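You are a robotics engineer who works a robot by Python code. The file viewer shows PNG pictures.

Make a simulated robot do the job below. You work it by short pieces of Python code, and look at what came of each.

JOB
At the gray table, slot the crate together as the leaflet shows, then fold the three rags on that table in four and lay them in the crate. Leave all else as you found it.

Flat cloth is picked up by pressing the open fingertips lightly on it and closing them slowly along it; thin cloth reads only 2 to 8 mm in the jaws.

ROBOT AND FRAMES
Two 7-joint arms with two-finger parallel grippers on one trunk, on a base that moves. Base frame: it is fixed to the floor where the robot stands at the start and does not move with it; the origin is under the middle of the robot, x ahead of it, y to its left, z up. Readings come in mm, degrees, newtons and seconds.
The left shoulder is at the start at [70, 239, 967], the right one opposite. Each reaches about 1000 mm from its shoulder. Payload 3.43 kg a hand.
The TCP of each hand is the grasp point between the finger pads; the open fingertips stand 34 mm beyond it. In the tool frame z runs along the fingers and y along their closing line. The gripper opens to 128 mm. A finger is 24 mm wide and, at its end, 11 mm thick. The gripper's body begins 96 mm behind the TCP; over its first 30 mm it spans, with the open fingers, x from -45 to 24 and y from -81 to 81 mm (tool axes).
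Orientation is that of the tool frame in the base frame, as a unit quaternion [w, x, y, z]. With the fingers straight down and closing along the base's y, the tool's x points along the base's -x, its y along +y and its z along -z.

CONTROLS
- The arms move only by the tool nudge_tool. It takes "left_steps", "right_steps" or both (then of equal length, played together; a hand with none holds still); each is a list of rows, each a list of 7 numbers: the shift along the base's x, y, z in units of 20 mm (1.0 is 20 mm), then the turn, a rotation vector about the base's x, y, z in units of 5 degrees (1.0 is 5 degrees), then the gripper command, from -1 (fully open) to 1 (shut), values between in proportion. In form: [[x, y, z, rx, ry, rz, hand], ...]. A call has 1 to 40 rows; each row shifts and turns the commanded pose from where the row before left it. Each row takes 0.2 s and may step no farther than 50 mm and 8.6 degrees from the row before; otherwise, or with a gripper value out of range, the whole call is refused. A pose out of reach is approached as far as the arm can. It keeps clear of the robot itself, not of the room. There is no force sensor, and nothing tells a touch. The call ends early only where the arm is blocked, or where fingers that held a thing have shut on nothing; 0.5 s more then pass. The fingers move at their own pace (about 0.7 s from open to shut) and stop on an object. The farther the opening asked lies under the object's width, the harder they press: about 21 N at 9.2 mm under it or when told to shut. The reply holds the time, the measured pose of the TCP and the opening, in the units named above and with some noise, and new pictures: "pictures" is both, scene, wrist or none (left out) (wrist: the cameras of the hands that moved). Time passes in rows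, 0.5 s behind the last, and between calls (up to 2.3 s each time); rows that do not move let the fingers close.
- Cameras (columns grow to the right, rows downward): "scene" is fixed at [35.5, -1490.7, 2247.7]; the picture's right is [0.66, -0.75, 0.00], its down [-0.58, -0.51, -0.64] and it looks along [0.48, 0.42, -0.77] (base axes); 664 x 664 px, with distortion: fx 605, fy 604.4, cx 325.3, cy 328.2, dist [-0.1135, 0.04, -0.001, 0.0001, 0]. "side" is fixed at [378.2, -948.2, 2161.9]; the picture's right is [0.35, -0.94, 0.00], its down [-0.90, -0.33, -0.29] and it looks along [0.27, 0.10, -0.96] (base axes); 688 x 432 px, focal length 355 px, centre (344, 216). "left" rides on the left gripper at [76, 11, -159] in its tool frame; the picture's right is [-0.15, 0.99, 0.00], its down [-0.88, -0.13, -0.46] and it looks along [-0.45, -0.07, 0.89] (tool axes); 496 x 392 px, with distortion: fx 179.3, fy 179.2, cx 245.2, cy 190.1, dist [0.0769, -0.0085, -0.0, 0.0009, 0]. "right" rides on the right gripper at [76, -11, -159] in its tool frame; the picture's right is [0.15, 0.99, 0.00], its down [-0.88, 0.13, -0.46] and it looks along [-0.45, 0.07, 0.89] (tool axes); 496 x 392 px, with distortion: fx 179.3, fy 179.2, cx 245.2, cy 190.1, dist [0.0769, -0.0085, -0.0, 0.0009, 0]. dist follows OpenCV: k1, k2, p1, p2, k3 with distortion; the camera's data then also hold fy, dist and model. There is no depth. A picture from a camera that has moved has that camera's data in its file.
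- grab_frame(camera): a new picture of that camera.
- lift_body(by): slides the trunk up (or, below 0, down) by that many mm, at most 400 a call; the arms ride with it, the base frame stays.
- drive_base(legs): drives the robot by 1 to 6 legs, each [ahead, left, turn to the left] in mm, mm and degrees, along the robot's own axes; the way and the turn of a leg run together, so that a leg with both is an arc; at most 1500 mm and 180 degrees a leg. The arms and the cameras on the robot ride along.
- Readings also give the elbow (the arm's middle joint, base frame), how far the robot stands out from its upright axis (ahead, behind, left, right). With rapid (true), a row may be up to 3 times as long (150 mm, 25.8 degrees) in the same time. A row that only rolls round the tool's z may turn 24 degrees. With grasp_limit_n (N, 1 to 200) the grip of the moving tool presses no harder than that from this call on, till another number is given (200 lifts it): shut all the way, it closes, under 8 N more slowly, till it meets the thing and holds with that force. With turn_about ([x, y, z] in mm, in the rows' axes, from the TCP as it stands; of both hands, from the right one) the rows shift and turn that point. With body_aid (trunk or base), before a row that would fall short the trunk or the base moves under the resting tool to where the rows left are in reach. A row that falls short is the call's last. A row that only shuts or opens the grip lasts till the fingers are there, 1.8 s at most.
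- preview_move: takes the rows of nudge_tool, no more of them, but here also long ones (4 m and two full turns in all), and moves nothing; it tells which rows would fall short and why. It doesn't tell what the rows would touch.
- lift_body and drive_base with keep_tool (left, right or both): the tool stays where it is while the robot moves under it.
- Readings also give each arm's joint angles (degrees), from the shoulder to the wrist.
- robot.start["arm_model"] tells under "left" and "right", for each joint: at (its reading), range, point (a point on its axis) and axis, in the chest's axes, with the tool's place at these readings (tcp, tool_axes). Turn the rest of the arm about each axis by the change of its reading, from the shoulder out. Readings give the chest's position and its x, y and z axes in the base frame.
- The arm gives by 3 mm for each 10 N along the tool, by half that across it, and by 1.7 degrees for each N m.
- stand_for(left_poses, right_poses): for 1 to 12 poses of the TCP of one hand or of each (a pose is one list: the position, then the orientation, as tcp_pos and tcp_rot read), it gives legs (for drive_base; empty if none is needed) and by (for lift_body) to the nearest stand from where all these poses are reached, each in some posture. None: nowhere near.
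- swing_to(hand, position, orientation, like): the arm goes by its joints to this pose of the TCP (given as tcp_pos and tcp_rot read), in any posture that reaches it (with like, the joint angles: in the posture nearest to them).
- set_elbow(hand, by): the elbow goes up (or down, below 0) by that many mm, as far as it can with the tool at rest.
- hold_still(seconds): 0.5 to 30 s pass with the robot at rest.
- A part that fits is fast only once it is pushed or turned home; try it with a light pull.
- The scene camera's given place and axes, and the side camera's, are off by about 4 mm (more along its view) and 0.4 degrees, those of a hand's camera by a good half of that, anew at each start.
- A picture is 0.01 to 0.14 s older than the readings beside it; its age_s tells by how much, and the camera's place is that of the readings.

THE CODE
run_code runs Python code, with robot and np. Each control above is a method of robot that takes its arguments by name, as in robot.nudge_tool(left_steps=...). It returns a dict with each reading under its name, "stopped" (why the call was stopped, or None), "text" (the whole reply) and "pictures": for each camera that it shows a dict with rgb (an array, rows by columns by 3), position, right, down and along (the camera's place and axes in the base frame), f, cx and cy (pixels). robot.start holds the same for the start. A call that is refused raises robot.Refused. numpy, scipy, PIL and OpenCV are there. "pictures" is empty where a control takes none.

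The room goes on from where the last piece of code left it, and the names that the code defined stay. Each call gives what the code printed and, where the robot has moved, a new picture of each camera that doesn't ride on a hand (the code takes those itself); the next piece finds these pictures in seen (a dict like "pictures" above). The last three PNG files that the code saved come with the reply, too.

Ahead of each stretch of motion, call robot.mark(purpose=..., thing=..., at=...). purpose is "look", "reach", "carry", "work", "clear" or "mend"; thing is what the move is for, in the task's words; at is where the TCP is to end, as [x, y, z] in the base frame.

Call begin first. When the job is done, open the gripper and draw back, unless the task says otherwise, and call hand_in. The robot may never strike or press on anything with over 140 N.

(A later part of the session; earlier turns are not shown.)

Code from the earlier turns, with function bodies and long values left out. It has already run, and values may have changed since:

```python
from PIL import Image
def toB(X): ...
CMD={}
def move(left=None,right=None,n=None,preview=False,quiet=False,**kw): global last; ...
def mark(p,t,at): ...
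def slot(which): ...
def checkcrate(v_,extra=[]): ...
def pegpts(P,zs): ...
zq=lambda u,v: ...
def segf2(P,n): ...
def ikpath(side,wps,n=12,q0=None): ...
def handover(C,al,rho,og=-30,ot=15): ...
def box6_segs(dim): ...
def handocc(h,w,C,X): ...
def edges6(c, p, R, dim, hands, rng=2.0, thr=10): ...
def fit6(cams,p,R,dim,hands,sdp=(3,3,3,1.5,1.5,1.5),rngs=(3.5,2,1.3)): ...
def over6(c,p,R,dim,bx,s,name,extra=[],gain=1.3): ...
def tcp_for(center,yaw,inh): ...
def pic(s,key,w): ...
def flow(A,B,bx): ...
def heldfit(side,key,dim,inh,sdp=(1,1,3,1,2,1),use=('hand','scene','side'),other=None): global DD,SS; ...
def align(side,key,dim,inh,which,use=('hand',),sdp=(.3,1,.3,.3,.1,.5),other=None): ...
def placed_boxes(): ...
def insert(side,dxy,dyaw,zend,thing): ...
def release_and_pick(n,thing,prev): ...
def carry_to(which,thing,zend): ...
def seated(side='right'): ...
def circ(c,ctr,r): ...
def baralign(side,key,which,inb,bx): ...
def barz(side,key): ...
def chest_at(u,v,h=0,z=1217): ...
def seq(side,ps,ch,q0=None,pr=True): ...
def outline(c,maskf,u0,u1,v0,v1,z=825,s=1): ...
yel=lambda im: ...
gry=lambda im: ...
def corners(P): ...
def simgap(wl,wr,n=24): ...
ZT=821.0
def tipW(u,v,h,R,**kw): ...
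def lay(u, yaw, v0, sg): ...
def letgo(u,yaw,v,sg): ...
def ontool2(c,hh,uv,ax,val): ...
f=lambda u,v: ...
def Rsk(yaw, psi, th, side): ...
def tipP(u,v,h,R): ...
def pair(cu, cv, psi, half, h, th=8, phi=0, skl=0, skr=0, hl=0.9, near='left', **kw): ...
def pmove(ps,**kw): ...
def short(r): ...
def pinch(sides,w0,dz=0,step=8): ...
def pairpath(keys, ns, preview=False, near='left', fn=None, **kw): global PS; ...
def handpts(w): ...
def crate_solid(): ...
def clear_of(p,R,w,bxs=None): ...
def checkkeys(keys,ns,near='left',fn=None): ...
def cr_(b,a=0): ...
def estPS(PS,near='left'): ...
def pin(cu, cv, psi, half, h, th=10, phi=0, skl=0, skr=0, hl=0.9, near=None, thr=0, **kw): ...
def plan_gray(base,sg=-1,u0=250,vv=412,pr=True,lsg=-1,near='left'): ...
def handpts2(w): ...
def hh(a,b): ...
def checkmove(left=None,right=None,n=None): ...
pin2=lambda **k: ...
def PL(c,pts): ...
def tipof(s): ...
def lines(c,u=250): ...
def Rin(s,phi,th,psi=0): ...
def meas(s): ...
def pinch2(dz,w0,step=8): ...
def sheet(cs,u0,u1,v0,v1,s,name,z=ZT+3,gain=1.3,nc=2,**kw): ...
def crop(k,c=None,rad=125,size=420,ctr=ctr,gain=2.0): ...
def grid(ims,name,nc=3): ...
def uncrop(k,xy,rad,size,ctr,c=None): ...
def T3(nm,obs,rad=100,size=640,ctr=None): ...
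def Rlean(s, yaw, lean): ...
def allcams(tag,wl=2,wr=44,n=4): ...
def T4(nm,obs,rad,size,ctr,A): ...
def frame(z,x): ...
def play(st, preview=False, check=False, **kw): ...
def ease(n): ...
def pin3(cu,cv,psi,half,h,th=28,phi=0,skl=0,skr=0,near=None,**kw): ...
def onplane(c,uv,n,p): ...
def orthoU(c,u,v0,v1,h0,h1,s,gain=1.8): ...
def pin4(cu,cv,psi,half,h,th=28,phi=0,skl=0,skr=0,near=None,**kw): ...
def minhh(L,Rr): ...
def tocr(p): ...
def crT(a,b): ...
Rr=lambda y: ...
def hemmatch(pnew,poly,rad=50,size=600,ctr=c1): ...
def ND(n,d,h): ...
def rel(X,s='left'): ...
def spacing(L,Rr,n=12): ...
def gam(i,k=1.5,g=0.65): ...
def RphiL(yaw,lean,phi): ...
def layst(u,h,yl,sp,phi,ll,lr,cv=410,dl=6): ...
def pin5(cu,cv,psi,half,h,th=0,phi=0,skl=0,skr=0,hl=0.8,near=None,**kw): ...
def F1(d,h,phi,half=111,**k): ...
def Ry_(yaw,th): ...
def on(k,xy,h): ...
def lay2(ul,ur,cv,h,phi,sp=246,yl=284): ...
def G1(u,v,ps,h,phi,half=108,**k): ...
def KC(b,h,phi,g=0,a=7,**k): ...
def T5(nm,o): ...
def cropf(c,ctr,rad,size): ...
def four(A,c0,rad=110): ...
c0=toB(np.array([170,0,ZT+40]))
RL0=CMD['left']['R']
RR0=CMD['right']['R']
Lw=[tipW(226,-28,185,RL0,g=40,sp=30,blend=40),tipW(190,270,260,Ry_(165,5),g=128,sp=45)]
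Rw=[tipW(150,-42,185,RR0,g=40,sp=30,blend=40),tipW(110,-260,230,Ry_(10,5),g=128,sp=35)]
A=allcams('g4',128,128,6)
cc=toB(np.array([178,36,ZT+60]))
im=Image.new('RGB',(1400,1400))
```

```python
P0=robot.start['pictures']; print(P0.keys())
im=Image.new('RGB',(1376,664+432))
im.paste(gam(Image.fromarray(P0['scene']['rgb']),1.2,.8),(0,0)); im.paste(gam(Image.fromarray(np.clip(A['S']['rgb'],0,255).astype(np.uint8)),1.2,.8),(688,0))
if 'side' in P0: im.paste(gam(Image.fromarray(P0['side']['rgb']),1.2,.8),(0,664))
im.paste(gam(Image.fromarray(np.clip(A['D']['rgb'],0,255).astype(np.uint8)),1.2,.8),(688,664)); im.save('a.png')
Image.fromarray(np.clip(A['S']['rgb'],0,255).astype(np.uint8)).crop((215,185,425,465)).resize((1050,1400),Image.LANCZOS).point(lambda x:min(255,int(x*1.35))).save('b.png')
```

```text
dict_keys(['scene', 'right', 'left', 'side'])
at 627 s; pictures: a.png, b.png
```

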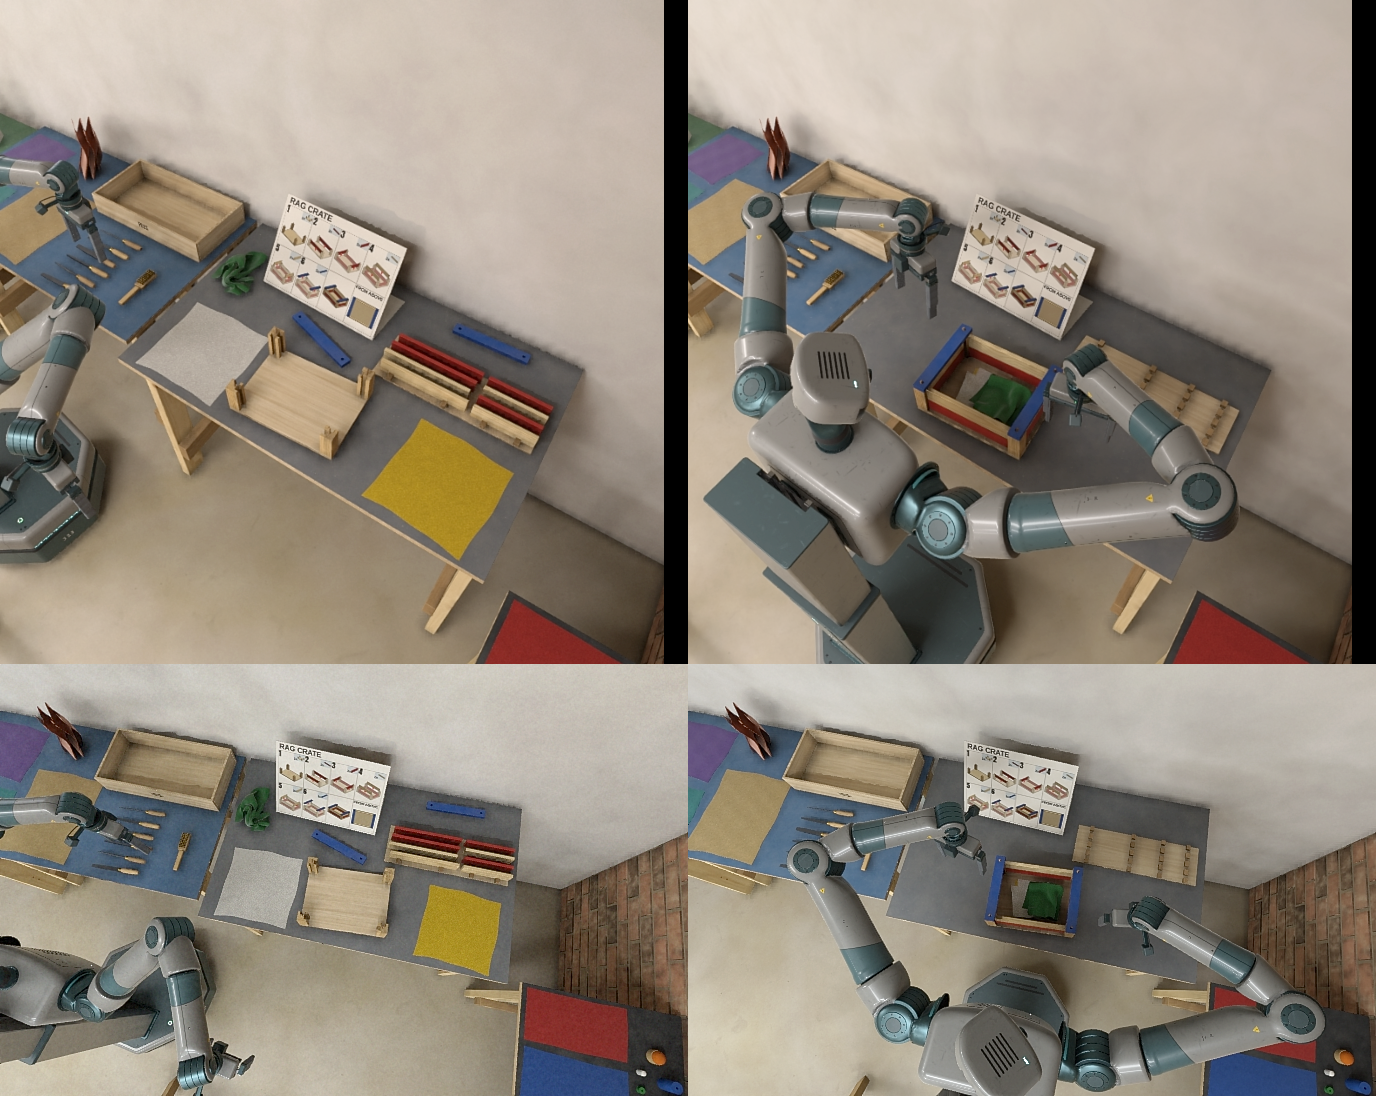

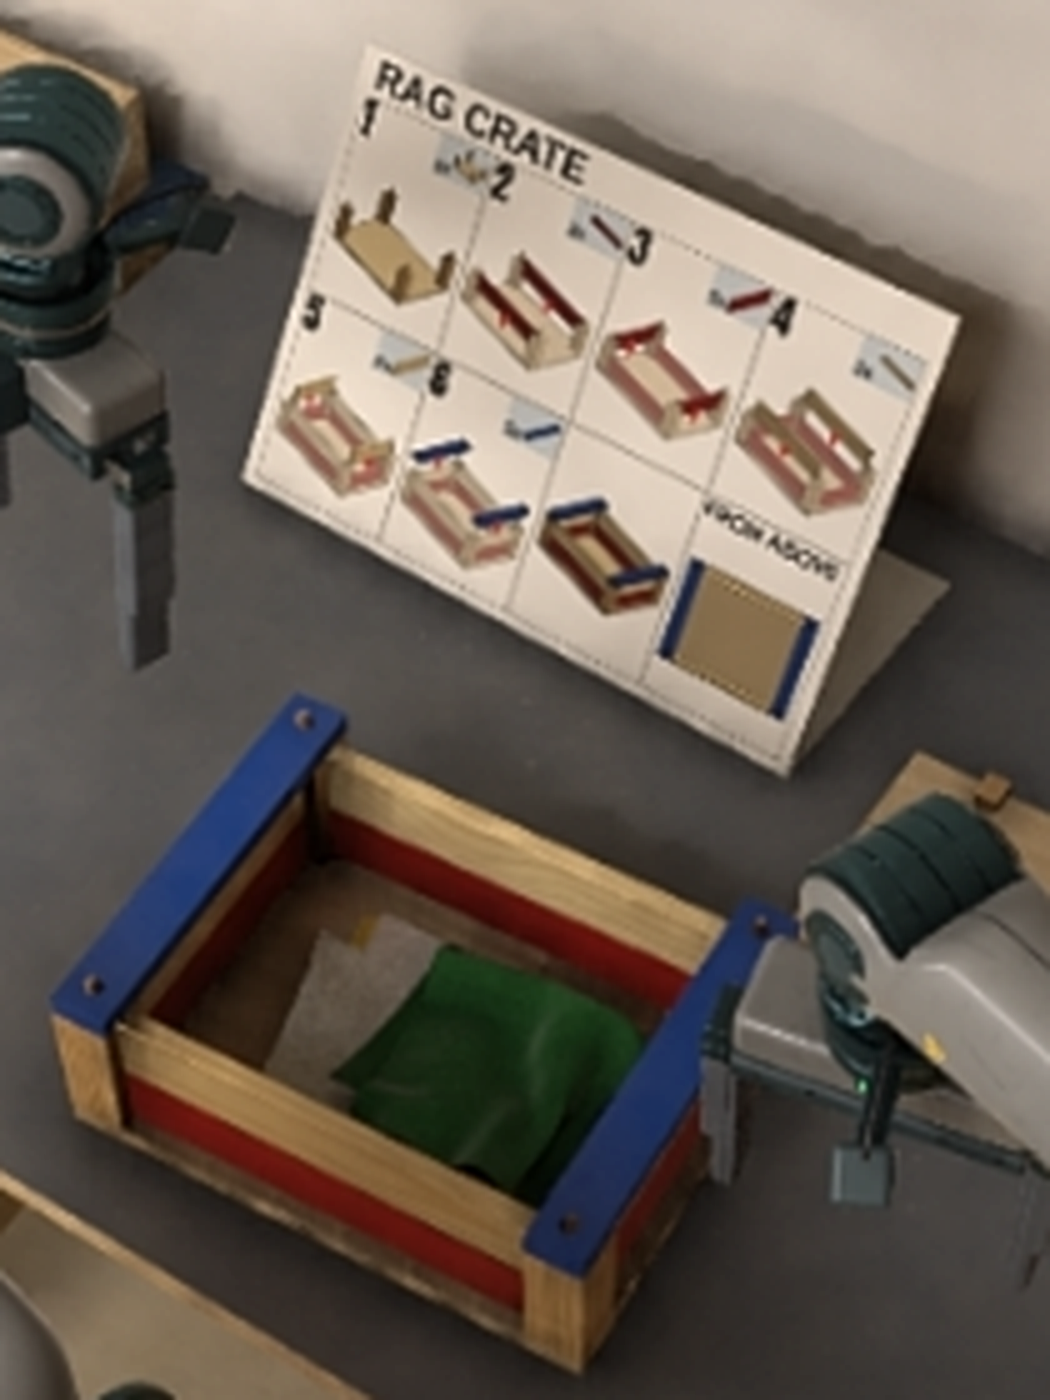

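Request:
hand_in()

```text
Handed in.
```

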